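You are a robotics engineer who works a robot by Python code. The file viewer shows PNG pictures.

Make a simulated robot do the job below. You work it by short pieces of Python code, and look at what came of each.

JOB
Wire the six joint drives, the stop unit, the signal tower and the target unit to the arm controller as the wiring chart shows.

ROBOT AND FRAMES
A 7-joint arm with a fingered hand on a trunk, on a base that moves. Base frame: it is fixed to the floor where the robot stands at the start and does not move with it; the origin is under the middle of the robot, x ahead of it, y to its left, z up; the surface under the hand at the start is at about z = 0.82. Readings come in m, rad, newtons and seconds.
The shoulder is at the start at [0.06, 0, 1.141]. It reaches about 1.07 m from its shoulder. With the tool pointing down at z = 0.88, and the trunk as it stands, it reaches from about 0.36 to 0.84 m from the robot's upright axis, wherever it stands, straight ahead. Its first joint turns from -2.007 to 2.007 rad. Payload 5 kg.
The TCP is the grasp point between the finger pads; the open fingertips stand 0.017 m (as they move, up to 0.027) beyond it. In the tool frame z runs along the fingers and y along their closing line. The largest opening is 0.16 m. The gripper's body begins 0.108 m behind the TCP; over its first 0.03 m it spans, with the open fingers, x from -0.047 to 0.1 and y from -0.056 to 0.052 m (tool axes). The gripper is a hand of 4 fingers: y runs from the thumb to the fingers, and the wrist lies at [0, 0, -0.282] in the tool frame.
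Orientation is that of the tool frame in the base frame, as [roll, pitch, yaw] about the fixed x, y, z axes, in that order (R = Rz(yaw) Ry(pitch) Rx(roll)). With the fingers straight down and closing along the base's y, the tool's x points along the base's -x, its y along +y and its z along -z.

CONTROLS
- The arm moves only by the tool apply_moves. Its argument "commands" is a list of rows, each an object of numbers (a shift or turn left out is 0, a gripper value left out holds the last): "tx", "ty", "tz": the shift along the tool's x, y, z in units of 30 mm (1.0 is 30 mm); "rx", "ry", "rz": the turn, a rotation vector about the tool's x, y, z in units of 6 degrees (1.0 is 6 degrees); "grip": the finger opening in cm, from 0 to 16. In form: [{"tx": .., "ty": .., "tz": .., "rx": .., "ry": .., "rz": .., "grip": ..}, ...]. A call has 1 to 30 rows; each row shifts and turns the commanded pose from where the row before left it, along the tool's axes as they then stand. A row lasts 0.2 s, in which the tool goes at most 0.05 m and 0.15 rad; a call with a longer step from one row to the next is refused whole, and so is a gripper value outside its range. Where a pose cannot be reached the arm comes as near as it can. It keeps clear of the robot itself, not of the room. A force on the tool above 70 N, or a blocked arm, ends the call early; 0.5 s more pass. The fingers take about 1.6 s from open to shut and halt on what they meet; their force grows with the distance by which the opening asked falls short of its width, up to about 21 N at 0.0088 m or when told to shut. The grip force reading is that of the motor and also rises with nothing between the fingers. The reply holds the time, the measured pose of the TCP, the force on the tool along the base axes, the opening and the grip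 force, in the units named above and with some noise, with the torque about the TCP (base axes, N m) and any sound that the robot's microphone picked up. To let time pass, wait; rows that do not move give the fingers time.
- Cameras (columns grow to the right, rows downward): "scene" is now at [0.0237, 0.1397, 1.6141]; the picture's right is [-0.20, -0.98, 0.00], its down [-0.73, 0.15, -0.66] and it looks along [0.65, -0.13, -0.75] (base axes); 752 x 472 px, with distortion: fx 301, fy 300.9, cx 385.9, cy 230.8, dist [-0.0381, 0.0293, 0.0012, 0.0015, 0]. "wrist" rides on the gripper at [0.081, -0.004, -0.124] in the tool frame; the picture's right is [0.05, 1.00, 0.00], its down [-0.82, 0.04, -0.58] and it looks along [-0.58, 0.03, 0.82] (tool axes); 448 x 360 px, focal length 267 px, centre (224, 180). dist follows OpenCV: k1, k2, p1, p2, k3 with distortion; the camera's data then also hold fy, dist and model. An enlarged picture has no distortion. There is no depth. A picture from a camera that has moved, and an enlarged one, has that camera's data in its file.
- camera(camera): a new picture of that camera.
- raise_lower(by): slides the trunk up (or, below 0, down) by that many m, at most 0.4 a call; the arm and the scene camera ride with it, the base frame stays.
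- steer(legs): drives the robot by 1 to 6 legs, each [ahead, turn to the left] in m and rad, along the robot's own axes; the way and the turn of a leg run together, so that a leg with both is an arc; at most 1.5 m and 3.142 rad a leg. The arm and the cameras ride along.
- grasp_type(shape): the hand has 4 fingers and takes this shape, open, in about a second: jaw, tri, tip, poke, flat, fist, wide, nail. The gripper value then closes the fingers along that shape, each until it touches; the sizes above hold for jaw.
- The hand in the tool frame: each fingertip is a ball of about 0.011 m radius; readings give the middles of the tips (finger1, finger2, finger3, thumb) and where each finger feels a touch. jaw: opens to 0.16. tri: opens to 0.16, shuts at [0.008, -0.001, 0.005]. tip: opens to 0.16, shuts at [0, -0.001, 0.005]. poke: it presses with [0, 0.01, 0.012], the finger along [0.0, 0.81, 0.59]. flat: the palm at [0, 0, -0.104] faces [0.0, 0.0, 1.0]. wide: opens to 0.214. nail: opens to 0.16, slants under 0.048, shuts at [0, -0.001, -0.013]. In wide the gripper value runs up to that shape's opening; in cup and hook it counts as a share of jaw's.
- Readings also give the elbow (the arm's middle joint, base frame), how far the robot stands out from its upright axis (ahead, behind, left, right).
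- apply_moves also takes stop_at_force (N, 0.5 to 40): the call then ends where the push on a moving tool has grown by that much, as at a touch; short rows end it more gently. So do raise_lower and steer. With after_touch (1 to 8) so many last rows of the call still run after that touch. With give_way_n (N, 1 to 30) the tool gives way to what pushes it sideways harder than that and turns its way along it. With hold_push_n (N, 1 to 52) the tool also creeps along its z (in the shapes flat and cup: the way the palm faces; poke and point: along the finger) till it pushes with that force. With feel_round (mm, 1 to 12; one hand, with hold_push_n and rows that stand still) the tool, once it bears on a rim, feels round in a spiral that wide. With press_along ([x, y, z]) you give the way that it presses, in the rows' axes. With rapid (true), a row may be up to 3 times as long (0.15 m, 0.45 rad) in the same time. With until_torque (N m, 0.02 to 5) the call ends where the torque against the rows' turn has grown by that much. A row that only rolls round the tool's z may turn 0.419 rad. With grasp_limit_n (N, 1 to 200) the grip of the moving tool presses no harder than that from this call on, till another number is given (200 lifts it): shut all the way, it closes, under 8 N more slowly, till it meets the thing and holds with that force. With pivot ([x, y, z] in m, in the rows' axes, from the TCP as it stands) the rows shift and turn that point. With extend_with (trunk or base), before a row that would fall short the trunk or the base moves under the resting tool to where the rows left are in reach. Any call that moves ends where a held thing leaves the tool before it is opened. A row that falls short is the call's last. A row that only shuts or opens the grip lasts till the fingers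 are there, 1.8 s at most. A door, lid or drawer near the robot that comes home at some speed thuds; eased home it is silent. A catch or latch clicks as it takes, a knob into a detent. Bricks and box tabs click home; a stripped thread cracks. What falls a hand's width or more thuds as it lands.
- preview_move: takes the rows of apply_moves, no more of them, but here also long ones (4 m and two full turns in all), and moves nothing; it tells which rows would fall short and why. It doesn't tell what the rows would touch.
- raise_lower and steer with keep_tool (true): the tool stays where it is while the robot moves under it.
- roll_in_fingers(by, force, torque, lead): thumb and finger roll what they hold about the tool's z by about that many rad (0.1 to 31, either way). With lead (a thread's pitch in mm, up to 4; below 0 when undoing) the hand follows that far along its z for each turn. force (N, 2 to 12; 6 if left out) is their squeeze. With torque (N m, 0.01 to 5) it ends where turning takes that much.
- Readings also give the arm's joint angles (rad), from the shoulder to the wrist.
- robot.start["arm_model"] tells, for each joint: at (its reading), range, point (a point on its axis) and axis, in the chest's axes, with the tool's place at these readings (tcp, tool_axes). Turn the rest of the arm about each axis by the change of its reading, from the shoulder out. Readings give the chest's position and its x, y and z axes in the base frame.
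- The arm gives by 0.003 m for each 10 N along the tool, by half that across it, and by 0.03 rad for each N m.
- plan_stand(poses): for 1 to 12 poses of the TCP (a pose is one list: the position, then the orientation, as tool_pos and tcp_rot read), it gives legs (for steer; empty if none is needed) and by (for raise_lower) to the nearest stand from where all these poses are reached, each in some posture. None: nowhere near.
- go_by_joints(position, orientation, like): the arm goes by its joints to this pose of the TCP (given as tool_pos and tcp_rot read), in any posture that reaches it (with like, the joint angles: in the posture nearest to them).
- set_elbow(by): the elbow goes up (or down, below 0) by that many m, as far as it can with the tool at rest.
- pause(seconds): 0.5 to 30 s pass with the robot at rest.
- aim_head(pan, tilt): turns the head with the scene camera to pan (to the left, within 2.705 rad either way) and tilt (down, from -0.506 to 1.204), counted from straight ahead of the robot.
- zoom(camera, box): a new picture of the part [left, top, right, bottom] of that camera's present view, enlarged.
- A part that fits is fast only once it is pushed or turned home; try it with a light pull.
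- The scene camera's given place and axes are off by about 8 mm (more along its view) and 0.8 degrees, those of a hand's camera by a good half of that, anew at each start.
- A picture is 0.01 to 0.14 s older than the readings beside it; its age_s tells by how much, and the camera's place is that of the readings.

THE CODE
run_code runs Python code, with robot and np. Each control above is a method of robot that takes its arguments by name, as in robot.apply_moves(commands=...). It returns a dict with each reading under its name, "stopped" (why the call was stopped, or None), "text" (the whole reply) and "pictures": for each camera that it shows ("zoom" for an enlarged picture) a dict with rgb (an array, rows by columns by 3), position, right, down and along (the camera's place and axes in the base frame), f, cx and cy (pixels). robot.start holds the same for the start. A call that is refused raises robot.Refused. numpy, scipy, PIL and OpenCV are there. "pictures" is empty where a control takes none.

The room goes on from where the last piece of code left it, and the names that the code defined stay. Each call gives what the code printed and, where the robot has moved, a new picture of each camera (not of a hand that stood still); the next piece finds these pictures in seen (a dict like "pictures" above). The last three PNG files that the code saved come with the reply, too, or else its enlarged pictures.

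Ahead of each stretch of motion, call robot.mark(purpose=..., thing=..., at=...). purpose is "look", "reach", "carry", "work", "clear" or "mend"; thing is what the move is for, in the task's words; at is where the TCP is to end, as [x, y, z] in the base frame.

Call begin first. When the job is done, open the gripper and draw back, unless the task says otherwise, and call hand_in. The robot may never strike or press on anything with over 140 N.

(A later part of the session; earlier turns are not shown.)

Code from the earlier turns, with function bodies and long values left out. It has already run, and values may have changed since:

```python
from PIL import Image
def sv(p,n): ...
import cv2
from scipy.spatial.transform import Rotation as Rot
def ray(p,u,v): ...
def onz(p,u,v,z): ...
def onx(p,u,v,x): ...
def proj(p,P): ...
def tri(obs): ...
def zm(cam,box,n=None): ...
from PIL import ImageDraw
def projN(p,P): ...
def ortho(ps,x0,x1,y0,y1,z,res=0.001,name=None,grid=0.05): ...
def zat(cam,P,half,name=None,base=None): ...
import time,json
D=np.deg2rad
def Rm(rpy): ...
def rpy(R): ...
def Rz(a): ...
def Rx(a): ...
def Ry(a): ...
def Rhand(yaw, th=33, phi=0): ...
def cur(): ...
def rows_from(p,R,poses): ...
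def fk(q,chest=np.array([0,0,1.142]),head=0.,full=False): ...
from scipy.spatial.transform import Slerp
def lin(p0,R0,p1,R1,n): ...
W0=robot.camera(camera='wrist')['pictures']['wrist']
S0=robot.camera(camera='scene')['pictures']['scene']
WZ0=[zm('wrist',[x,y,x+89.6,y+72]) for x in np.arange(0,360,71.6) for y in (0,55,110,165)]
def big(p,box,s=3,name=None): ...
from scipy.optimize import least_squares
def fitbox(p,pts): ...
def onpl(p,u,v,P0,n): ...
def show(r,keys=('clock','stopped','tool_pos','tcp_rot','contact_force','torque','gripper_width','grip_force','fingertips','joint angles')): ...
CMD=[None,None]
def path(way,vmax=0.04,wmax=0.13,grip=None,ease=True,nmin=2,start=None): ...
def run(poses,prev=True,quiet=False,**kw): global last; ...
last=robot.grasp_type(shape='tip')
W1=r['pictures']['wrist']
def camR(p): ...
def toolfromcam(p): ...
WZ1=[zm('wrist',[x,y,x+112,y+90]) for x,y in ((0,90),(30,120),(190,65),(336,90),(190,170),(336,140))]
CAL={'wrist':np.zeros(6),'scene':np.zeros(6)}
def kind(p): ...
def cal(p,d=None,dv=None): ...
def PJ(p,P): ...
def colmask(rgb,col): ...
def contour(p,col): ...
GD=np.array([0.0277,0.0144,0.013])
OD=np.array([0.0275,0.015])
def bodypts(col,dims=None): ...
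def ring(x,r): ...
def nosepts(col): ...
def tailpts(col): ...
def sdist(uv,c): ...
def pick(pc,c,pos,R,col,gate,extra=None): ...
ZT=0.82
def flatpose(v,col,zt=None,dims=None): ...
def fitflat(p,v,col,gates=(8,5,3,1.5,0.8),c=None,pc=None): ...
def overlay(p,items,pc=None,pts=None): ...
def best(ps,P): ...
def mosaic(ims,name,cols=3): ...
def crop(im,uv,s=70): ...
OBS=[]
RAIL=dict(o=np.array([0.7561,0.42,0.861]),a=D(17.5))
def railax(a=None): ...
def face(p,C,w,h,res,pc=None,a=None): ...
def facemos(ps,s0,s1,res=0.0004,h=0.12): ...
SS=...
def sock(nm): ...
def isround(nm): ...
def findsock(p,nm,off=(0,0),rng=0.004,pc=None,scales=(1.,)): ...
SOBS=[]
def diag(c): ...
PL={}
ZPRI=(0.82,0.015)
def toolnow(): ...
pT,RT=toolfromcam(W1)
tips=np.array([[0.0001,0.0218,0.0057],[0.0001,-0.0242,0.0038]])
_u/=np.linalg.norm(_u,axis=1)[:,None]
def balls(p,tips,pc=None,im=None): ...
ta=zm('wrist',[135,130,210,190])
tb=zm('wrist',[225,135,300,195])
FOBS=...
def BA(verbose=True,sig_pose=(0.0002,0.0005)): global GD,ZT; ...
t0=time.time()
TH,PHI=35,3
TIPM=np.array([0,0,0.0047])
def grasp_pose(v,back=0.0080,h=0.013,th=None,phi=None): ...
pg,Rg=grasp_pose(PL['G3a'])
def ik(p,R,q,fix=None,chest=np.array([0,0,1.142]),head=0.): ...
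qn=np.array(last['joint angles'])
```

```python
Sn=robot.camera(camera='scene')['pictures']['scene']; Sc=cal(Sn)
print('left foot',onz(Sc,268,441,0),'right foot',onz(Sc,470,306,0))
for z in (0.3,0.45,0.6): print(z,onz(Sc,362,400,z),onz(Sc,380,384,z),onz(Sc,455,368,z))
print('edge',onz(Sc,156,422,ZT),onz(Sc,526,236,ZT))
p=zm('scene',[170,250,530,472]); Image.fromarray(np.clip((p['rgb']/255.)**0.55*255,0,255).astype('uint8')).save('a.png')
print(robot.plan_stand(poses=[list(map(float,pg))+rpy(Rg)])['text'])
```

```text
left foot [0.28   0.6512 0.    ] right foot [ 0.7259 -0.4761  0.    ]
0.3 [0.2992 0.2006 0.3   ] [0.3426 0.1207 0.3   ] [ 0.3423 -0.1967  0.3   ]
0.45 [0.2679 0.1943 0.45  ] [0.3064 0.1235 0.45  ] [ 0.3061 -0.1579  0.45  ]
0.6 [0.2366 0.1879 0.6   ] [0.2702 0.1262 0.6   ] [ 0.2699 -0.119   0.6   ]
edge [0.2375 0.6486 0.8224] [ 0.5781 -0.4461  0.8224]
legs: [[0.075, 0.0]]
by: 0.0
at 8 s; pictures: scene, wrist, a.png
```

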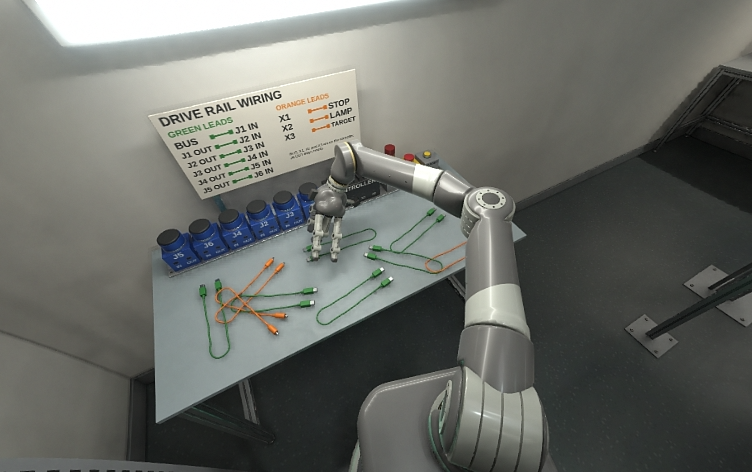

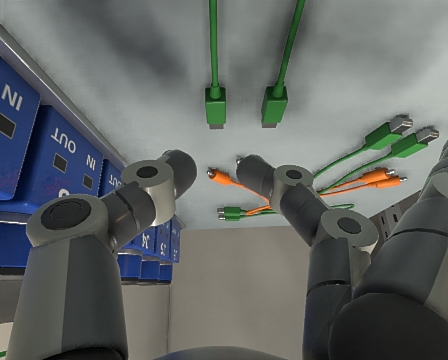

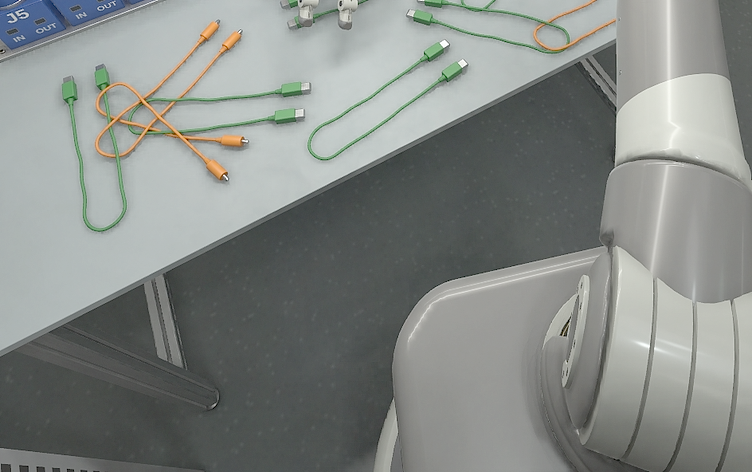

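```python
robot.mark(purpose='reach',thing='green lead plug',at=[float(x) for x in pg])
last=robot.steer(legs=[[0.08,0.0]],keep_tool=True); print(last['text'])
```

```text
clock: 8.2
tool_pos: [0.6751, 0.2578, 0.8918]
tcp_rot: [3.085, 0.572, -1.415]
contact_force: [-0.3, 0.0, 0.9]
torque: [0.01, -0.01, -0.02]
gripper_width: 0.0254
grip_force: 0.0
shape: tip
fingertips: [[0.0298, 0.1251, -0.015], [0.0001, 0.0216, 0.0057], [-0.0304, 0.1249, -0.0151], [0.0001, -0.0241, 0.0038]]
joint angles: [0.501, 1.553, 1.518, 1.326, -1.456, 1.466, -3.014]
elbow: [0.4175, -0.1493, 1.148]
trunk travel left (down, up): [-0.751, 0.239]
robot x, y, heading: [-0.0013, -0.0005, -0.0]
stands out: [0.767, 0.302, 0.345, 0.345]
chest position: [0.0007, -0.0002, 1.1421]
chest axes: [[1.0, 0.0, -0.0001], [0.0, 1.0, 0.0], [0.0001, 0.0, 1.0]]
head pan, tilt: [-0.201, 0.846]
cut short: leg 1
at 8 s; pictures: scene, wrist
```

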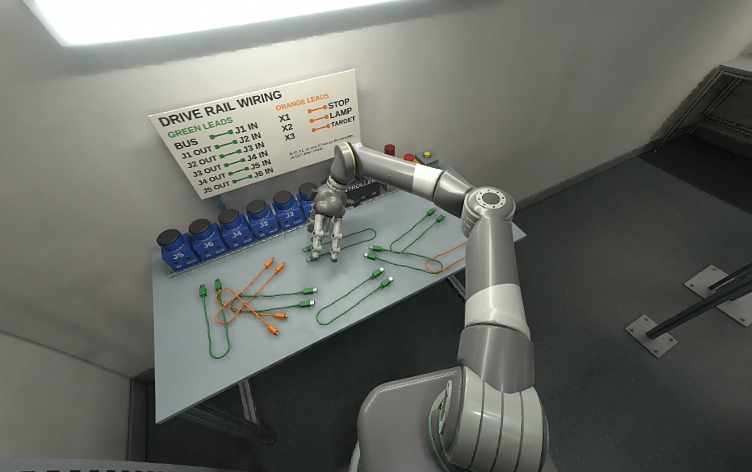

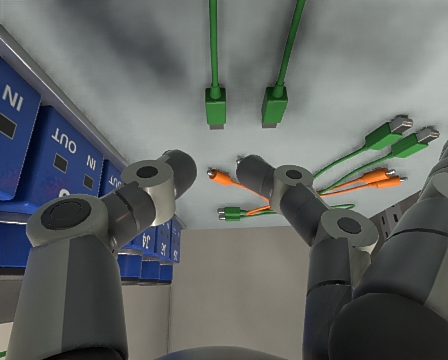

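```python
W2=robot.camera(camera='wrist')['pictures']['wrist']; p_,R_=cur(); print(R_.T@(W2['position']-p_), toolfromcam(W2)[0]-p_, np.degrees(Rot.from_matrix(toolfromcam(W2)[1]@R_.T).as_rotvec()))
CMD[0],CMD[1]=cur()
robot.mark(purpose='mend',thing='green lead plug',at=[0.672,0.266,0.885])
run(path([([0.672,0.266,0.885],Rhand(94,35,3))],vmax=0.02,wmax=0.06))
robot.mark(purpose='reach',thing='green lead plug',at=[float(x) for x in pg])
last=robot.steer(legs=[[0.08,0.0]],keep_tool=True); print(last['text'])
W2=robot.camera(camera='wrist')['pictures']['wrist']; p_,R_=cur(); print(R_.T@(W2['position']-p_), toolfromcam(W2)[0]-p_, np.degrees(Rot.from_matrix(toolfromcam(W2)[1]@R_.T).as_rotvec()))
```

```text
[ 0.0794 -0.0031 -0.1249] [-0.0014  0.0013  0.0033] [0.1787 0.0108 0.0707]
clock 9.5 | stopped None | tool_pos [0.672, 0.2669, 0.8867] | tcp_rot [3.091, 0.611, -1.497] | contact_force [0.0, 0.6, 1.3] | torque [0.02, -0.02, -0.01] | gripper_width 0.0254 | grip_force 0.1 | fingertips [[0.0298, 0.1251, -0.015], [0.0001, 0.0216, 0.0057], [-0.0304, 0.1249, -0.0151], [0.0001, -0.0241, 0.0038]] | joint angles [0.541, 1.588, 1.532, 1.401, -1.464, 1.365, -2.875]
err mm [0.  0.9 1.7] deg [ 0.0137 -0.0822  0.1701]
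clock: 11.7
tool_pos: [0.6708, 0.2668, 0.8878]
tcp_rot: [3.091, 0.61, -1.497]
contact_force: [-0.6, 0.7, 0.1]
torque: [-0.01, -0.05, -0.03]
gripper_width: 0.0254
grip_force: 0.1
shape: tip
fingertips: [[0.0298, 0.1251, -0.015], [0.0001, 0.0216, 0.0057], [-0.0304, 0.1249, -0.0151], [0.0001, -0.0241, 0.0038]]
joint angles: [0.679, 1.581, 1.525, 1.723, -1.506, 1.26, -2.658]
elbow: [0.4655, -0.2103, 1.1347]
trunk travel left (down, up): [-0.749, 0.241]
robot x, y, heading: [0.0778, -0.0023, -0.001]
stands out: [0.679, 0.302, 0.345, 0.345]
chest position: [0.0794, 0.0007, 1.1389]
chest axes: [[1.0, 0.0, 0.0003], [0.0, 1.0, -0.0001], [-0.0003, 0.0001, 1.0]]
head pan, tilt: [-0.201, 0.846]
[ 0.0815 -0.0045 -0.1224] [ 0.0004  0.0012 -0.0001] [ 0.1513 -0.0785 -0.0985]
at 12 s; pictures: scene, wrist
```

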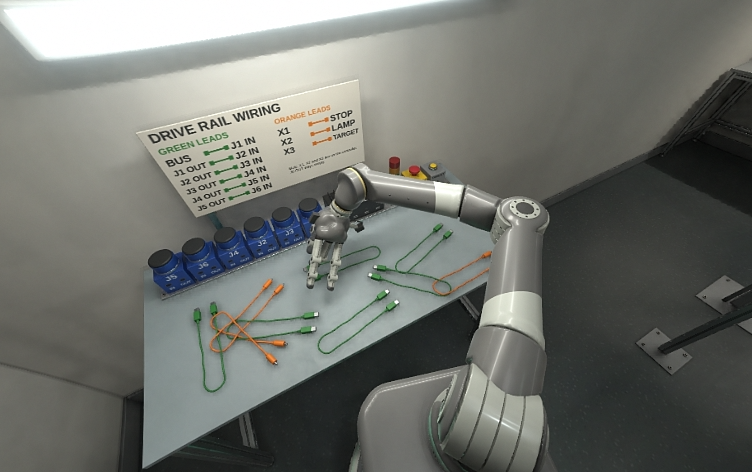

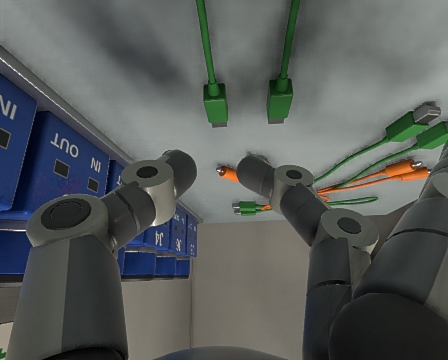

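```python
VIEW=[2]
def shot(cam,P,half,base=None,name=None):
    base=base or robot.camera(camera=cam)['pictures'][cam]
    u,v=proj(cal(base),P); h,w=base['rgb'].shape[:2]; hw=half; hh=half*h/w
    u=min(max(u,hw),w-hw); v=min(max(v,hh),h-hh)
    return zm(cam,[u-hw,v-hh,u+hw,v+hh],name)
def inview(base,P,m=12):
    pc=cal(base); u,v=proj(pc,P); h,w=base['rgb'].shape[:2]
    return m<u<w-m and m<v<h-m and (P-pc['position'])@pc['along']>0.03
def addview(cam,plugs=(),socks=(),add=True,rng=0.004):
    base=robot.camera(camera=cam)['pictures'][cam]; VIEW[0]+=1; ims=[]
    for nm in plugs:
        P=flatpose(PL[nm],'g')[0]
        if not inview(base,P): continue
        p=shot(cam,P,45 if cam=='wrist' else 50,base); v,cc,rms=fitflat(p,PL[nm],'g')
        print(nm,'d mm',((v-PL[nm])[:2]*1000).round(2),'deg',round(np.degrees(v[2]-PL[nm][2]),2),len(cc),round(rms,2))
        ims.append(crop(overlay(p,[flatpose(v,'g')+('g',)],pts=cc),proj(cal(p),flatpose(v,'g')[0]),130 if cam=='wrist' else 80))
        if add and rms<0.4: OBS.append(dict(nm=nm,view=VIEW[0],p=p,c=cc,v=v,rms=rms))
    for nm in socks:
        if not inview(base,sock(nm)): continue
        p=shot(cam,sock(nm),45 if cam=='wrist' else 50,base); uv,P,mx,im=findsock(p,nm,rng=rng,scales=(.96,1,1.04)); d=P-sock(nm)
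        print(nm,'ds,dz',round(d@railax()[1]*1000,2),round(d[2]*1000,2),'q',round(mx,2),end='; '); ims.append(cv2.resize(im,(220,188)))
        if add and mx>0.8: SOBS.append(dict(nm=nm,view=VIEW[0],p=p,uv=uv,q=mx))
    print()
    return ims
ims=addview('wrist',['G3a','G3b'],['J1IN','J3OUT','J3IN','J2OUT'],rng=0.008)
ims+=addview('scene',['G2up','G2lo','G4a','G4b','G5a','G5b'],['J5IN','J5OUT','J6IN','J6OUT','J4IN','J4OUT','J2IN','J2OUT','J3IN','J3OUT'])
mosaic(ims,'a.png',6)
```

```text
G3a d mm [ 1.01 -0.28] deg -0.68 373 0.18
G3b d mm [ 1.13 -0.41] deg 0.59 390 0.24
J3OUT ds,dz 1.0 0.2 q 0.91; J3IN ds,dz 1.4 0.2 q 0.92; J2OUT ds,dz 9.0 -2.4 q 0.31; 
G2up d mm [-0.09 -0.38] deg 0.07 131 0.11
G2lo d mm [-0.16 -0.44] deg 0.01 135 0.14
G4a d mm [-0.1  -0.62] deg -0.12 132 0.18
G4b d mm [ 0.01 -0.5 ] deg -0.0 135 0.18
G5a d mm [ 0.17 -0.41] deg 0.28 143 0.13
G5b d mm [ 0.07 -0.39] deg -0.15 140 0.09
J5IN ds,dz 0.2 -0.2 q 0.92; J5OUT ds,dz 0.4 -0.3 q 0.93; J6IN ds,dz 0.3 -0.1 q 0.92; J6OUT ds,dz 0.3 -0.1 q 0.92; J4IN ds,dz 0.3 -0.2 q 0.93; J4OUT ds,dz 0.3 0.0 q 0.92; J2IN ds,dz 0.4 -0.3 q 0.93; J2OUT ds,dz 0.2 -0.2 q 0.92; J3IN ds,dz 0.4 -0.1 q 0.93; J3OUT ds,dz 0.3 -0.1 q 0.93;
at 12 s; pictures: a.png
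```

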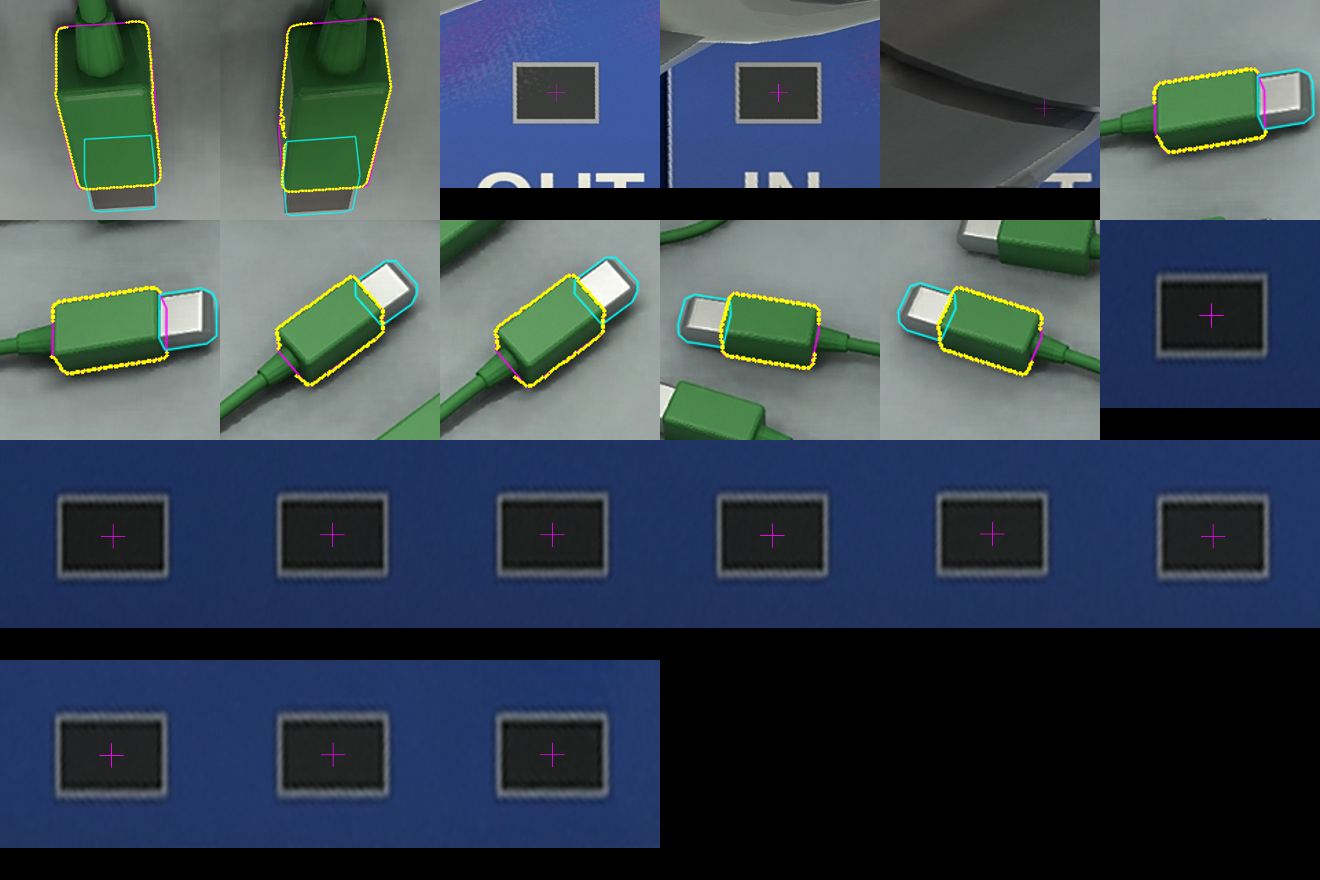

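```python
BA(sig_pose=(0.0004,0.001))
base=robot.camera(camera='wrist')['pictures']['wrist']; p=shot('wrist',flatpose(PL['G3a'],'g')[0],45,base); v,cc,rms=fitflat(p,PL['G3a'],'g'); print(v,PL['G3a'],rms)
CMD[0],CMD[1]=toolnow()
pg,Rg=grasp_pose(v,h=0.0135); print(pg,CMD[0])
robot.mark(purpose='reach',thing='green lead plug',at=[float(x) for x in pg])
run(path([(pg+[0,0,0.02],Rg)],vmax=0.015,wmax=0.07,grip=(2.2,2.2,0,1)))
pT,RT=toolnow(); print('cam-derived err',(pT-CMD[0])*1000,np.degrees(Rot.from_matrix(RT@CMD[1].T).as_rotvec()))
base=robot.camera(camera='wrist')['pictures']['wrist']; p=shot('wrist',flatpose(v,'g')[0],70,base); v2,cc,rms=fitflat(p,v,'g'); print(v2,rms)
Image.fromarray(overlay(p,[flatpose(v2,'g')+('g',)],pts=cc)).save('a.png')
```

```text
cost 35.92550746185129 wrist [ 2.8713 -0.7932 -8.6315  2.5605 10.0876  5.1524] 
 scene [ -5.8589  -2.0523  -5.0193 -13.3986 -11.437    2.4893] 
 ZT 0.8221774400596187 GD [0.0274 0.0146 0.0137] rail [0.74   0.4375 0.868 ] 17.35633078170878 
 sd [0.64 0.76 1.18 1.73 3.   3.19 2.29 1.43 2.25 1.61 3.4  2.95 0.97 0.12 0.07 0.17 0.99 0.99 0.94 4.09]
[('G3a', 0, 0.1), ('G3a', 1, 0.15), ('G3a', 2, 0.09), ('G3b', 0, 0.11), ('G3b', 1, 0.14), ('G3b', 2, 0.07), ('G2up', 0, 0.11), ('G2up', 1, 0.14), ('G2lo', 0, 0.11), ('G2lo', 1, 0.12), ('G4a', 0, 0.16), ('G4a', 1, 0.15), ('G4b', 0, 0.23), ('G4b', 1, 0.14), ('G5a', 0, 0.12), ('G5a', 1, 0.18), ('G5b', 0, 0.11), ('G5b', 1, 0.15), ('G3a', 3, 0.17), ('G3b', 3, 0.23), ('G2up', 4, 0.11), ('G2lo', 4, 0.16), ('G4a', 4, 0.21), ('G4b', 4, 0.15), ('G5a', 4, 0.14), ('G5b', 4, 0.11), ('J3OUT', 2, [-0.01, 0.17]), ('J3IN', 2, [0.01, -0.11]), ('J3OUT', 3, [-0.04, -0.02]), ('J3IN', 3, [0.03, 0.01]), ('J5IN', 4, [0.03, -0.0]), ('J5OUT', 4, [-0.11, -0.03]), ('J6IN', 4, [0.02, 0.06]), ('J6OUT', 4, [0.03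, 0.05]), ('J4IN', 4, [-0.03, -0.01]), ('J4OUT', 4, [0.06, 0.1]), ('J2IN', 4, [-0.07, -0.08]), ('J2OUT', 4, [0.08, -0.07]), ('J3IN', 4, [-0.02, 0.03]), ('J3OUT', 4, [0.05, -0.0]), ('tip', [-0.3, -0.13]), ('tip', [-0.08, -0.1])]
{0: [0.09, 0.06, 0.07, -0.24, 0.25, 0.1], 1: [0.04, 0.0, -0.13, -0.03, 0.08, -0.07], 2: [-0.28, -0.13, -0.0, 0.38, -0.27, -0.27], 3: [0.41, 0.1, -0.11, -0.12, 0.36, 0.28], 4: [-0.05, -0.01, 0.12, -0.05, -0.15, 0.09]}
[0.6692 0.2806 1.7936] [0.6687 0.2807 1.7999] 0.15138180894876374
[0.6718 0.2702 0.8395] [0.6712 0.268  0.8877]
clock 13.0 | stopped None | tool_pos [0.6712, 0.2686, 0.8591] | tcp_rot [3.085, 0.606, -1.349] | contact_force [0.2, 0.3, 0.3] | torque [0.01, 0.0, -0.03] | gripper_width 0.0206 | grip_force 0.2 | fingertips [[0.0298, 0.1251, -0.015], [0.0005, 0.0207, 0.0058], [-0.0304, 0.1249, -0.0151], [-0.0002, -0.0241, 0.0045]] | joint angles [0.62, 1.6, 1.482, 1.618, -1.463, 1.326, -2.894]
err mm [-0.5972 -1.6415 -0.4222] deg [-0.3158  0.1326  0.0805]
cam-derived err [-1.2364 -1.0762  1.0212] [-0.178   0.1959  0.1893]
[0.6681 0.2817 1.7959] 0.14866834124292838
at 13 s; pictures: scene, wrist, a.png
```

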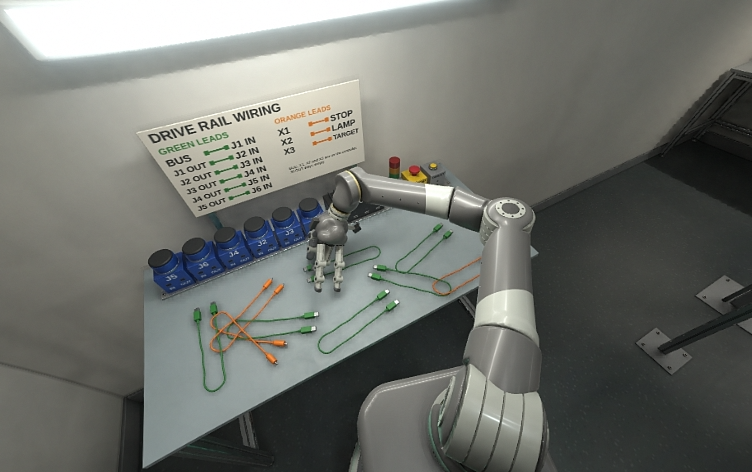

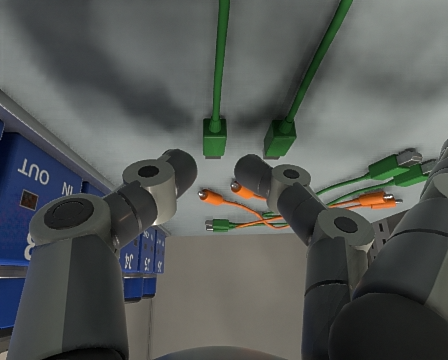

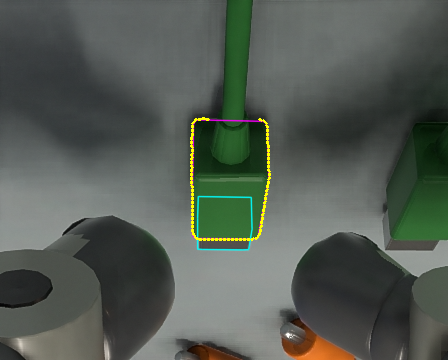

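```python
CMD[0],CMD[1]=toolnow()
pg,Rg=grasp_pose(v2,h=0.0135)
ps=path([(pg+[0,0,0.004],Rg)],vmax=0.005,ease=False)+[(pg+[0,0,0.004-0.0015*k],Rg) for k in range(1,7)]
r=run(ps,stop_at_force=2.5)
pT,RT=toolnow(); print(pT,pg,(pT-pg)*1000)
for t in last['fingertips']: print(pT+RT@np.array(t)-[0,0,ZT])
base=robot.camera(camera='wrist')['pictures']['wrist']; p=shot('wrist',flatpose(v2,'g')[0],70,base)
Image.fromarray(overlay(p,[flatpose(v2,'g')+('g',)])).save('a.png')
```

```text
clock: 14.7
tool_pos: [0.6724, 0.2722, 0.8405]
tcp_rot: [3.091, 0.614, -1.346]
contact_force: [0.6, -0.9, -0.9]
torque: [0.01, -0.06, -0.02]
gripper_width: 0.0216
grip_force: 0.0
shape: tip
fingertips: [[0.0298, 0.1251, -0.015], [0.0005, 0.0207, 0.0058], [-0.0304, 0.1249, -0.0151], [0.0007, -0.0242, 0.0036]]
joint angles: [0.614, 1.625, 1.461, 1.607, -1.466, 1.297, -2.901]
elbow: [0.4781, -0.1898, 1.1143]
joints allow a turn about the tool's z of: [6.283, 0.0]
trunk travel left (down, up): [-0.749, 0.241]
robot x, y, heading: [0.0776, -0.0023, -0.001]
stands out: [0.699, 0.302, 0.345, 0.345]
chest position: [0.0797, 0.0007, 1.1389]
chest axes: [[1.0, 0.0001, -0.0001], [-0.0001, 1.0, -0.0001], [0.0001, 0.0001, 1.0]]
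head pan, tilt: [-0.201, 0.846]
stopped in row 6: the force on the tool changed by as much as was asked; the commanded pose now lies on the row's line, as far along as the tool got
[0.6721 0.273  0.842 ] [0.6707 0.2713 0.8395] [1.379  1.7054 2.4545]
[0.5592 0.2096 0.0199]
[0.6511 0.2706 0.0156]
[0.5484 0.2575 0.0547]
[0.695  0.2805 0.0155]
at 15 s; pictures: scene, wrist, a.png
```

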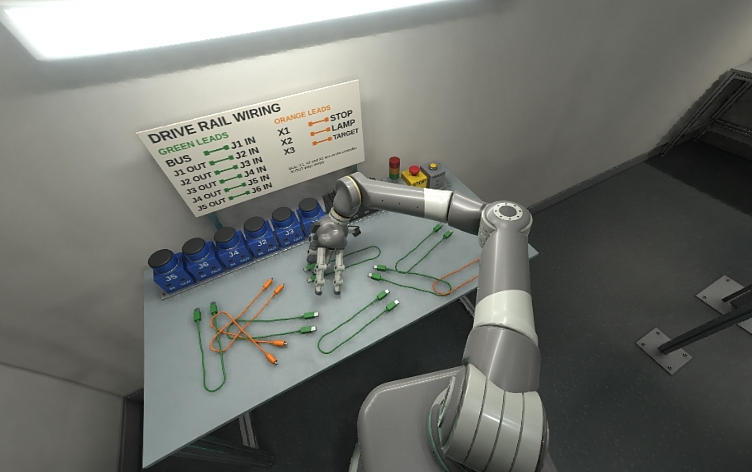

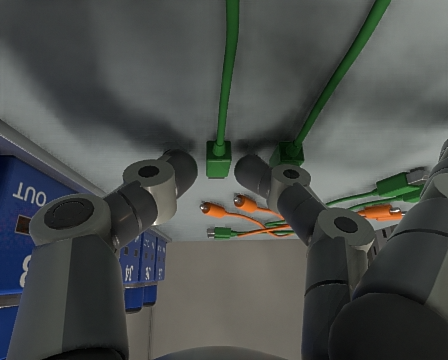

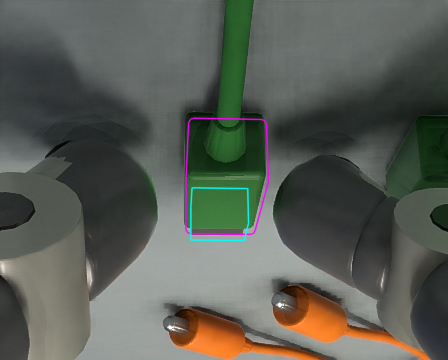

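```python
CMD[0],CMD[1]=toolnow()
p1=np.array([pg[0],pg[1],CMD[0][2]-0.001])
r=run([(p1,Rg),(p1,Rg,0.0)])
print(r['text'])
pT,RT=toolnow(); print(pT,(pT-pg)*1000)
for t in last['fingertips']: print(pT+RT@np.array(t)-[0,0,ZT])
base=robot.camera(camera='wrist')['pictures']['wrist']; p=shot('wrist',flatpose(v2,'g')[0],50,base)
Image.fromarray(overlay(p,[flatpose(v2,'g')+('g',)])).save('a.png')
shot('scene',flatpose(v2,'g')[0],30,name='b.png');
```

```text
clock 16.3 | stopped None | tool_pos [0.6706, 0.2708, 0.8402] | tcp_rot [3.088, 0.609, -1.348] | contact_force [0.8, 1.1, 2.6] | torque [0.02, -0.02, 0.01] | gripper_width 0.0092 | grip_force 20.8 | fingertips [[0.0295, 0.1083, -0.0027], [-0.0006, 0.0121, 0.0063], [-0.0302, 0.1087, -0.003], [-0.001, -0.0178, 0.0037]] | joint angles [0.616, 1.618, 1.457, 1.613, -1.468, 1.3, -2.896]
err mm [-0.1128 -0.5037 -0.7766] deg [-0.1171  0.0327 -0.0927]
['touch: [-, [0.0009, 0.0063, 0.0088], -, [0.0018, -0.0091, 0.0061]]']
clock: 16.3
tool_pos: [0.6706, 0.2708, 0.8402]
tcp_rot: [3.088, 0.609, -1.348]
contact_force: [0.8, 1.1, 2.6]
torque: [0.02, -0.02, 0.01]
gripper_width: 0.0092
grip_force: 20.8
shape: tip
fingertips: [[0.0295, 0.1083, -0.0027], [-0.0006, 0.0121, 0.0063], [-0.0302, 0.1087, -0.003], [-0.001, -0.0178, 0.0037]]
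touch: [-, [0.0009, 0.0063, 0.0088], -, [0.0018, -0.0091, 0.0061]]
joint angles: [0.616, 1.618, 1.457, 1.613, -1.468, 1.3, -2.896]
elbow: [0.4775, -0.1917, 1.1176]
joints allow a turn about the tool's z of: [6.283, 0.0]
trunk travel left (down, up): [-0.749, 0.241]
robot x, y, heading: [0.0776, -0.0023, -0.001]
stands out: [0.698, 0.302, 0.345, 0.345]
chest position: [0.0797, 0.0006, 1.1389]
chest axes: [[1.0, 0.0001, 0.0], [-0.0001, 1.0, 0.0], [0.0, 0.0, 1.0]]
head pan, tilt: [-0.201, 0.846]
[0.6705 0.2699 0.8418] [-0.1862 -1.3709  2.3215]
[0.5715 0.2179 0.0098]
[0.6576 0.2708 0.0154]
[0.5605 0.2654 0.0442]
[0.6869 0.2772 0.0164]
at 16 s; pictures: scene, wrist, a.png, b.png
```

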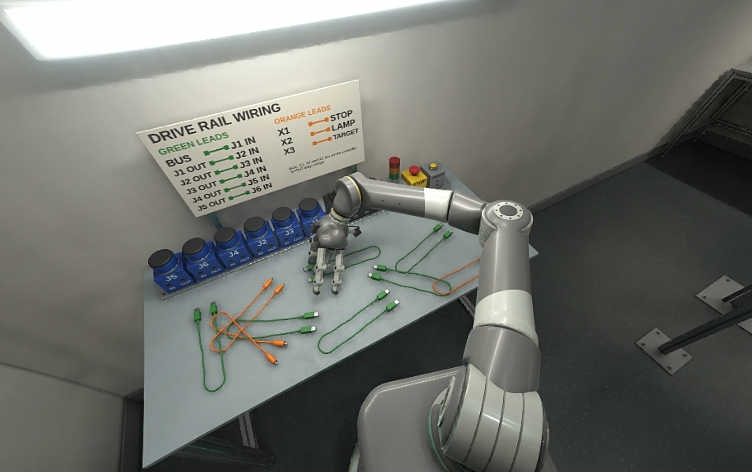

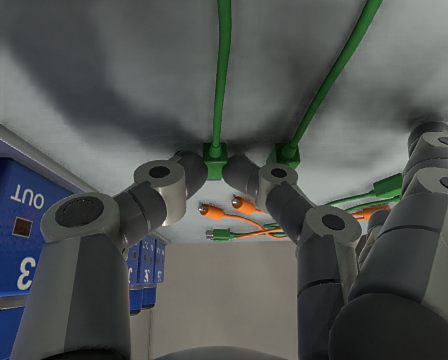

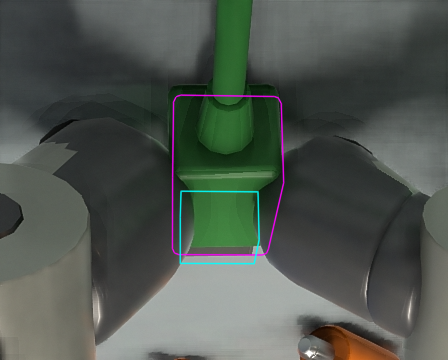

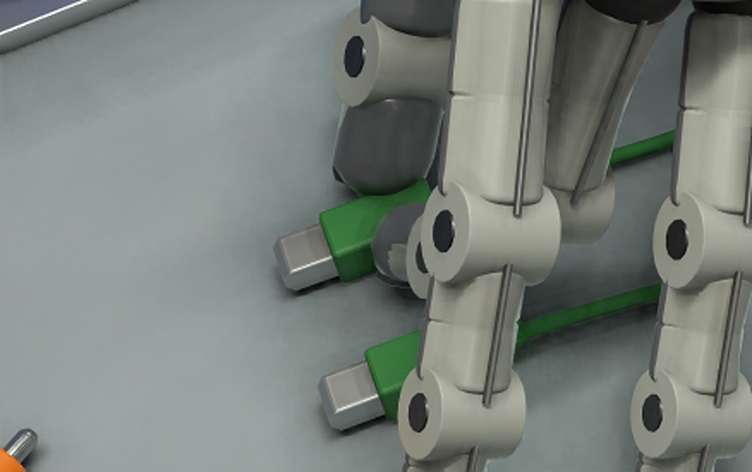

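```python
def pr(r,*keys):
    for l in r['text'].split('\n'):
        if l.split(':')[0] not in ('trunk travel left (down, up)','robot x, y, heading','stands out','chest position','chest axes','head pan, tilt','shape','elbow',"joints allow a turn about the tool's z of"): print(l,end=' | ')
    print()
robot.mark(purpose='carry',thing='green lead plug to BUS',at=[float(x) for x in sock('BUS')-railax()[0]*0.024+[0,0,0.012]])
r=run(path([(CMD[0]+[0,0,0.045],Rg)],vmax=0.012),quiet=True); pr(r)
base=robot.camera(camera='wrist')['pictures']['wrist']; pT,RT=toolnow()
pH=shot('wrist',pT+RT@np.array([0,0,0.01]),50,base,'a.png')
sH=shot('scene',pT,30,name='b.png');
```

```text
clock: 17.8 | tool_pos: [0.6713, 0.2696, 0.8855] | tcp_rot: [3.088, 0.607, -1.348] | contact_force: [-0.3, -0.5, 0.8] | torque: [0.04, 0.0, 0.0] | gripper_width: 0.0086 | grip_force: 9.4 | fingertips: [[0.0297, 0.0931, 0.0049], [-0.0003, 0.0142, 0.0071], [-0.0303, 0.0932, 0.0048], [-0.001, -0.0178, 0.0037]] | touch: [-, [0.0022, 0.0067, 0.0089], -, [0.0017, -0.0078, 0.0068]] | joint angles: [0.621, 1.55, 1.497, 1.628, -1.422, 1.339, -2.885] |
at 18 s; pictures: scene, wrist, a.png, b.png
```

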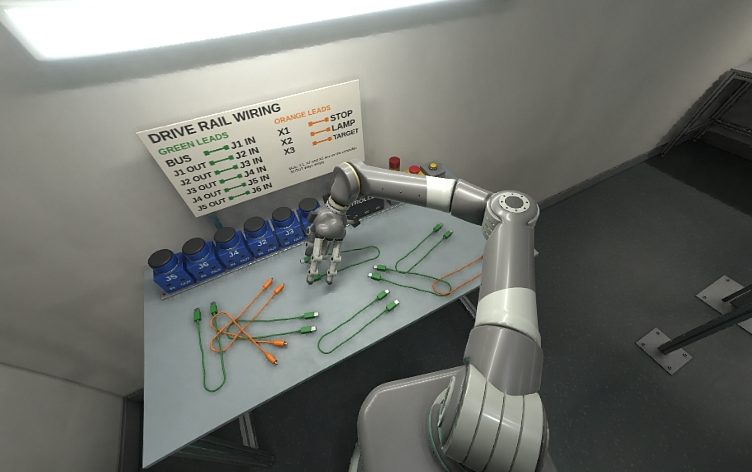

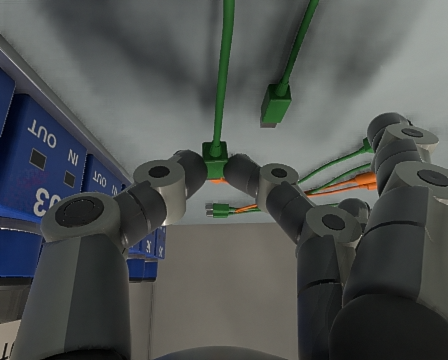

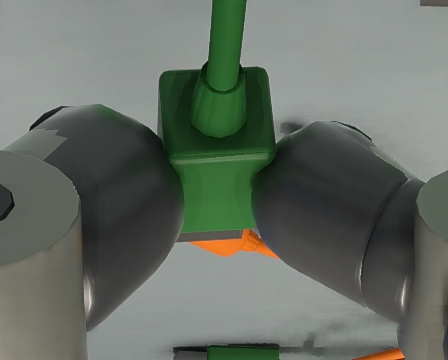

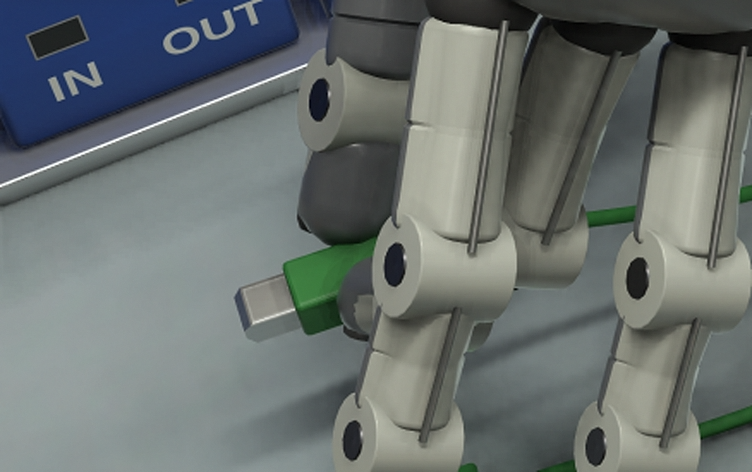

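```python
def plugortho(p,pos,R,z,res=0.00008,pc=None,side=False):
    pc=pc or cal(p); xs=np.arange(-0.028,0.032,res); ys=np.arange(0.012,-0.012,-res)
    X,Y=np.meshgrid(xs,ys); L=np.stack([X,np.full_like(X,z),Y],-1) if side else np.stack([X,Y,np.full_like(X,z)],-1)
    u,v=projN(pc,L@R.T+pos); im=cv2.remap(np.ascontiguousarray(p['rgb']),(u-.5).astype('f4'),(v-.5).astype('f4'),cv2.INTER_CUBIC)
    I=Image.fromarray(im); d=ImageDraw.Draw(I)
    for x in range(-26,32,2): c=(x/1000+0.028)/res; d.line([c,0,c,6],fill=(255,255,0)); d.text((c-5,7),str(x),fill=(255,255,0))
    for y in range(-10,11,2): c=(0.012-y/1000)/res; d.line([im.shape[1]-8,c,im.shape[1],c],fill=(255,255,0)); d.text((im.shape[1]-26,c-5),str(y),fill=(255,255,0))
    return np.asarray(I)
ims=[]
for nm in ('G2up','G3a'):
    pos,R=flatpose(PL[nm],'g'); p,_=best(WZ0,pos); ims.append(plugortho(p,pos,R,0.0042))
pos,R=flatpose(PL['G3a'],'g'); p,_=best(WZ0,pos); ims.append(plugortho(p,pos,R,0.006,side=True))
pos,R=flatpose(PL['G2up'],'g'); v,_,_=fitflat(WZ1[3],PL['G2up'],'g',gates=(1,)); ims.append(plugortho(WZ1[3],pos,R,0.006,side=True))
mosaic(ims,'a.png',2)
```

```text
at 18 s; pictures: a.png
```

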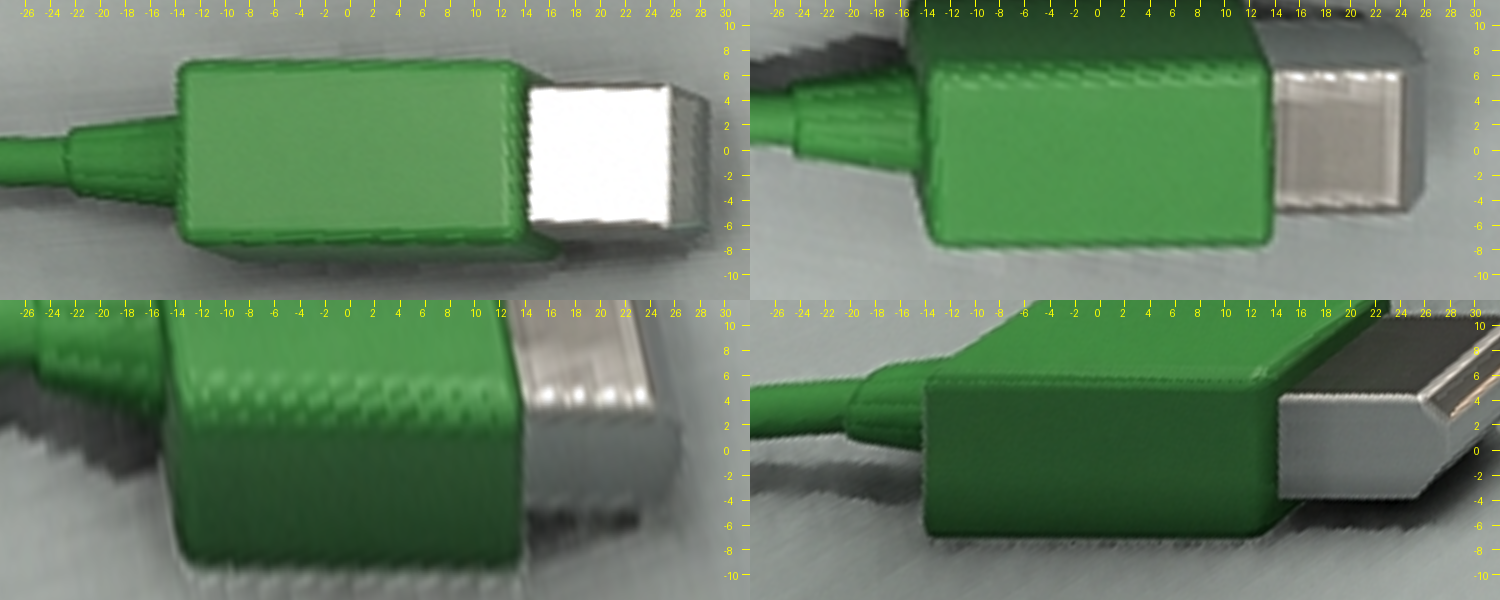

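```python
NW,NH,NX,NL=0.00565,0.00405,0.025,0.0273
def nosepts(col):
    if col=='g': return np.array([[x,sy*(NW-i),sz*(NH-i)] for x,i in((0.0137,0),(NX,0),(NL,0.0013)) for sy in(-1,1) for sz in(-1,1)])
    return np.vstack([ring(OD[0]/2,0.0028),ring(OD[0]/2+0.009,0.0028)])
def tipmask(pc,p,tips,c,grow=0.0):
    pT,RT=toolfromcam(p); k=np.ones(len(c),bool)
    for t,r in ((tips[1],0.0105),(tips[3],0.0125)):
        k&=sdist(PJ(pc,pT+RT@np.array(t)+(r+grow)*_u[:500]),c)>0
    return k
def edgesearch(p,uv,nrm,rng):
    f=cv2.GaussianBlur(p['rgb'].astype('f4'),(0,0),0.9); s=np.arange(-rng,rng+.01,0.25); out=[];st=[]
    for a,n in zip(uv,nrm):
        t=np.array([-n[1],n[0]]); g=0
        Q=a-0.5+s[:,None,None]*n+np.arange(-2,3)[None,:,None]*t
        L=cv2.remap(f,Q[...,0].astype('f4'),Q[...,1].astype('f4'),cv2.INTER_LINEAR).mean(1)
        g=np.linalg.norm(np.gradient(L,axis=0),axis=1)*4; i=int(np.argmax(g*np.exp(-0.5*(s/rng)**2))); out.append(a+s[i]*n); st.append(g[i])
    return np.array(out),np.array(st)
def noseedges(pc,p,pos,R,tips,rng_mm):
    mm=pc['f']/((pos-pc['position'])@pc['along'])/1000; E=[]
    body=PJ(pc,bodypts('g')@R.T+pos)
    for A,B,n in (([NX,-NW+.0007,NH],[NX,NW-.0007,NH],12),([0.015,NW,NH],[NX-.0008,NW,NH],14),([0.015,-NW,NH],[NX-.0008,-NW,NH],14)):
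        A,B=np.array(A),np.array(B); L=A+(B-A)*np.linspace(0,1,n)[:,None]; uv=PJ(pc,L@R.T+pos)
        k=sdist(body,uv)>0.35*mm
        if tips is not None: k&=tipmask(pc,p,tips,uv,0.0004)
        if not k.any(): continue
        t=uv[-1]-uv[0]; t/=np.linalg.norm(t); nr=np.array([-t[1],t[0]])
        q,st=edgesearch(p,uv[k],[nr]*k.sum(),(min(rng_mm,0.8) if n==12 else rng_mm)*mm)
        for l,a,s_ in zip(L[k],q,st):
            if s_>2: E.append((l,a,nr))
    return E
def fithand(p,pos,R,col,tips,gates=(3,2,1.2,0.7,0.5),others=(),pri=(0.003,D(8)),man=None):
    pc=cal(p); c=contour(p,col); B=bodypts(col); pos0,R0=pos.copy(),R.copy(); x=np.zeros(6)
    oc=[(cal(o),contour(o,col)) for o in others]
    pose=lambda x:(pos0+R0@x[:3],R0@Rot.from_rotvec(x[3:]).as_matrix())
    for g in gates:
        pos,R=pose(x); cc,mm=pick(pc,c,pos,R,col,g,(lambda c,mm:tipmask(pc,p,tips,c,0.0007)) if tips is not None else None)
        E=noseedges(pc,p,pos,R,tips,max(g,0.8)) if (col=='g' and g<2.5) else []
        def f(x):
            pos,R=pose(x); r=[sdist(PJ(pc,B@R.T+pos),cc)/mm/0.15*np.sqrt(20/max(len(cc),20))]
            if E: r.append(((PJ(pc,np.array([e[0] for e in E])@R.T+pos)-np.array([e[1] for e in E]))*np.array([e[2] for e in E])).sum(1)/mm/0.15*0.7)
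            if man: r.append(np.concatenate([(PJ(pc,R@np.array(l)+pos)-uv)/mm/0.1 for l,uv in man]))
            r.append(x/np.r_[[pri[0]]*3,[pri[1]]*3] if len(pri)==2 else x/np.array(pri)); return np.concatenate(r)
        s=least_squares(f,x,loss='soft_l1',f_scale=1.0,x_scale=[.001]*3+[.03]*3); x=s.x
    pos,R=pose(x); sd=np.sqrt(np.diag(np.linalg.inv(s.jac.T@s.jac)))
    im=overlay(p,[(pos,R,col)],pts=np.vstack([cc]+[e[1] for e in E]))
    return pos,R,im,sd,float(np.sqrt(np.mean((sdist(PJ(pc,B@R.T+pos),cc)/mm)**2)))
def ypr(R): 
    e=Rot.from_matrix(R).as_euler('ZYX',degrees=True); return np.array([e[0],-e[1],e[2]])
pT,RT=toolfromcam(pH)
pos0=flatpose(v2,'g')[0]+[0,0,0.045]; R0=Rz(v2[2])
pos,R,im,sd,rms=fithand(pH,pos0,R0,'g',last['fingertips']); print(pos,pos0,ypr(R),np.degrees(v2[2]),sd[:3]*1000,np.degrees(sd[3:]),rms)
print('tips in plug frame',[(R.T@(pT+RT@np.array(t)-pos)*1000).round(1) for t in last['fingertips']])
Image.fromarray(cv2.resize(balls(pH,[],im=im),None,fx=2,fy=2)).save('a.png'); Image.fromarray(overlay(sH,[(pos,R,'g')])).save('b.png')
```

```text
[0.6676 0.2815 0.8748] [0.6681 0.2817 0.874 ] [102.8813  -0.0919  -2.8704] 102.89840692815868 [0.8336 0.0741 0.4003] [0.635  0.3654 0.2959] 0.13745576085690675
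tips in plug frame [array([-35.5,  93.9,   2.2]), array([-7.4, 14.7, 10.1]), array([13.7, 92.2, 36.5]), array([ -7.8, -17.5,  10.3])]
at 18 s; pictures: a.png, b.png
```

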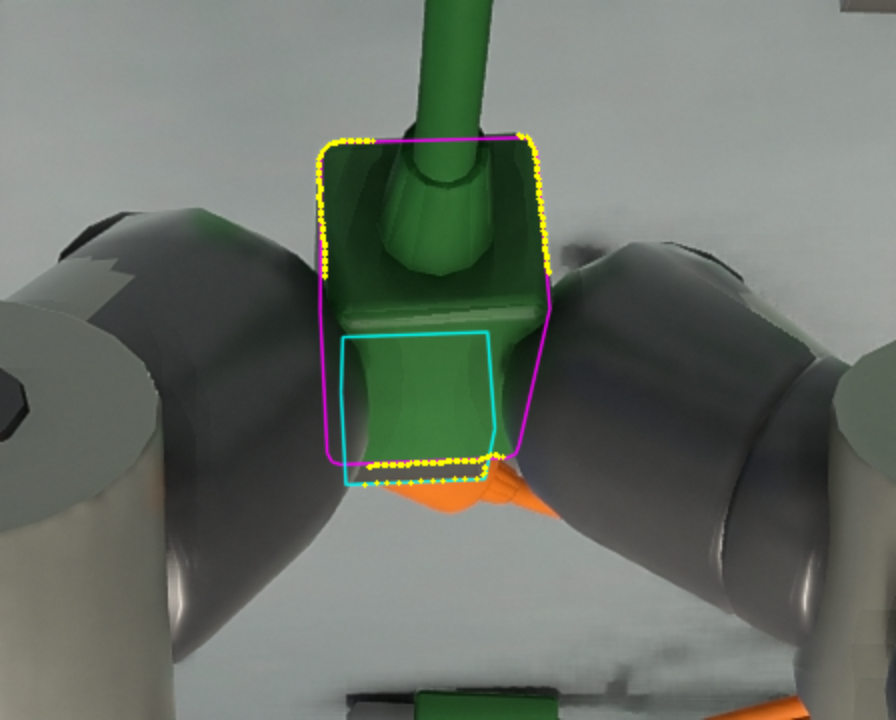

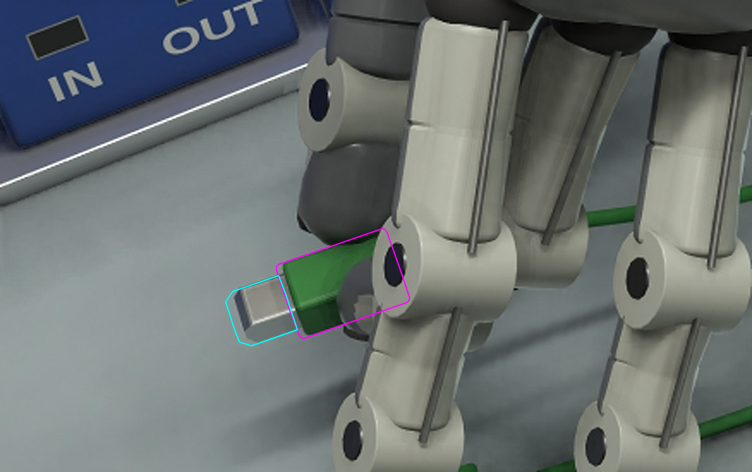

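```python
HOLD={}
def sethold(p,pos,R,col):
    pT,RT=toolfromcam(p); HOLD.update(t=RT.T@(pos-pT),R=RT.T@R,col=col)
def plugnow(p):
    pT,RT=toolfromcam(p); return pT+RT@HOLD['t'],RT@HOLD['R']
def toolfor(pos,R):
    RT=R@HOLD['R'].T; return pos-RT@HOLD['t'],RT
def noselen(): return NL if HOLD['col']=='g' else ONL
def presock(nm,gap,dz=0,ds=0):
    n,t=railax(); return toolfor(sock(nm)-n*(noselen()+gap)+t*ds+[0,0,dz],Rz(RAIL['a']))
sethold(pH,pos,R,'g')
CMD[0],CMD[1]=toolnow()
p1,R1=presock('BUS',0.012); print(p1,rpy(R1))
mid=(np.array([0.715,0.205,0.905]),Slerp([0,1],Rot.from_matrix([CMD[1],R1]))(0.62).as_matrix())
ps=path([mid,(p1,R1)],vmax=0.025,wmax=0.11,grip=(0.4,0.4,0,1)); print(len(ps))
robot.mark(purpose='carry',thing='green lead plug to BUS',at=[float(x) for x in p1])
r=run(ps,quiet=True); pr(r)
```

```text
[0.7752 0.1553 0.8824] [3.0274437831424774, 0.6075768577140654, -2.8755964761003994]
16
clock: 19.2
tool_pos: [0.679, 0.2523, 0.8962]
tcp_rot: [3.079, 0.613, -1.628]
contact_force: [0.3, 0.3, -0.7]
torque: [0.0, 0.03, -0.01]
gripper_width: 0.0033
grip_force: 7.2
shape: tip
fingertips: [[0.03, 0.1157, -0.0079], [0.0001, 0.0071, 0.0038], [-0.0304, 0.1164, -0.0078], [-0.0002, -0.0134, 0.0028]]
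joint angles: [0.73, 1.539, 1.511, 1.77, -1.489, 1.183, -2.517]
elbow: [0.4541, -0.2277, 1.1504]
joints allow a turn about the tool's z of: [6.283, -0.349]
trunk travel left (down, up): [-0.75, 0.24]
robot x, y, heading: [0.0777, -0.0023, -0.001]
stands out: [0.674, 0.302, 0.345, 0.345]
chest position: [0.0806, 0.0001, 1.1411]
chest axes: [[1.0, 0.0001, -0.0001], [-0.0001, 1.0, -0.0002], [0.0001, 0.0002, 1.0]]
head pan, tilt: [-0.201, 0.846]
stopped in row 5: the held thing left the tool; the commanded pose is now the measured one
clock: 19.2 | tool_pos: [0.679, 0.2523, 0.8962] | tcp_rot: [3.079, 0.613, -1.628] | contact_force: [0.3, 0.3, -0.7] | torque: [0.0, 0.03, -0.01] | gripper_width: 0.0033 | grip_force: 7.2 | fingertips: [[0.03, 0.1157, -0.0079], [0.0001, 0.0071, 0.0038], [-0.0304, 0.1164, -0.0078], [-0.0002, -0.0134, 0.0028]] | joint angles: [0.73, 1.539, 1.511, 1.77, -1.489, 1.183, -2.517] | stopped in row 5: the held thing left the tool; the commanded pose is now the measured one |
at 19 s; pictures: scene, wrist
```

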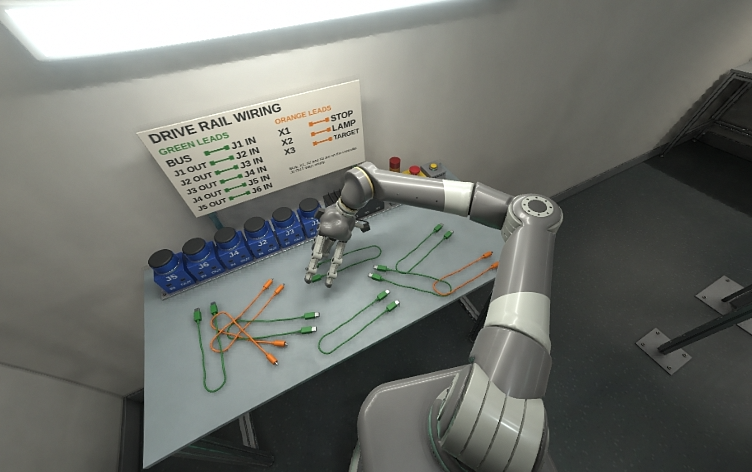

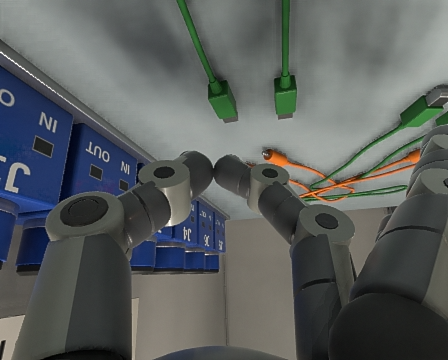

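```python
def locate(cam,v,col,half=None,gates=(8,5,3,1.5,0.8),base=None,ntry=True):
    base=base or robot.camera(camera=cam)['pictures'][cam]
    P=flatpose(v,col)[0]; pc=cal(base); dist=np.linalg.norm(P-pc['position'])
    half=half or max(38 if cam=='wrist' else 40,0.036*base['f']/dist)
    p=shot(cam,P,half,base); v2,cc,rms=fitflat(p,v,col,gates)
    im=overlay(p,[flatpose(v2,col)+(col,)],pts=cc)
    print(cam,'at',v2[:2],'yaw',round(np.degrees(v2[2]),1),'n',len(cc),'rms',round(rms,2))
    return v2,im,p
base=robot.camera(camera='wrist')['pictures']['wrist']
P=onz(cal(base),223,102,ZT+0.007); print(P)
vA,im,p=locate('wrist',[P[0],P[1],D(104)],'g',base=base)
vB,im2,p2=locate('wrist',PL['G3b'],'g',base=base); print(PL['G3b'])
mosaic([im,im2],'a.png')
```

```text
[0.6724 0.2769 0.8292]
wrist at [0.6726 0.2756] yaw 108.2 n 340 rms 0.07
wrist at [0.6264 0.2706] yaw 103.7 n 361 rms 0.12
[0.626  0.2704 1.8152]
at 19 s; pictures: a.png
```

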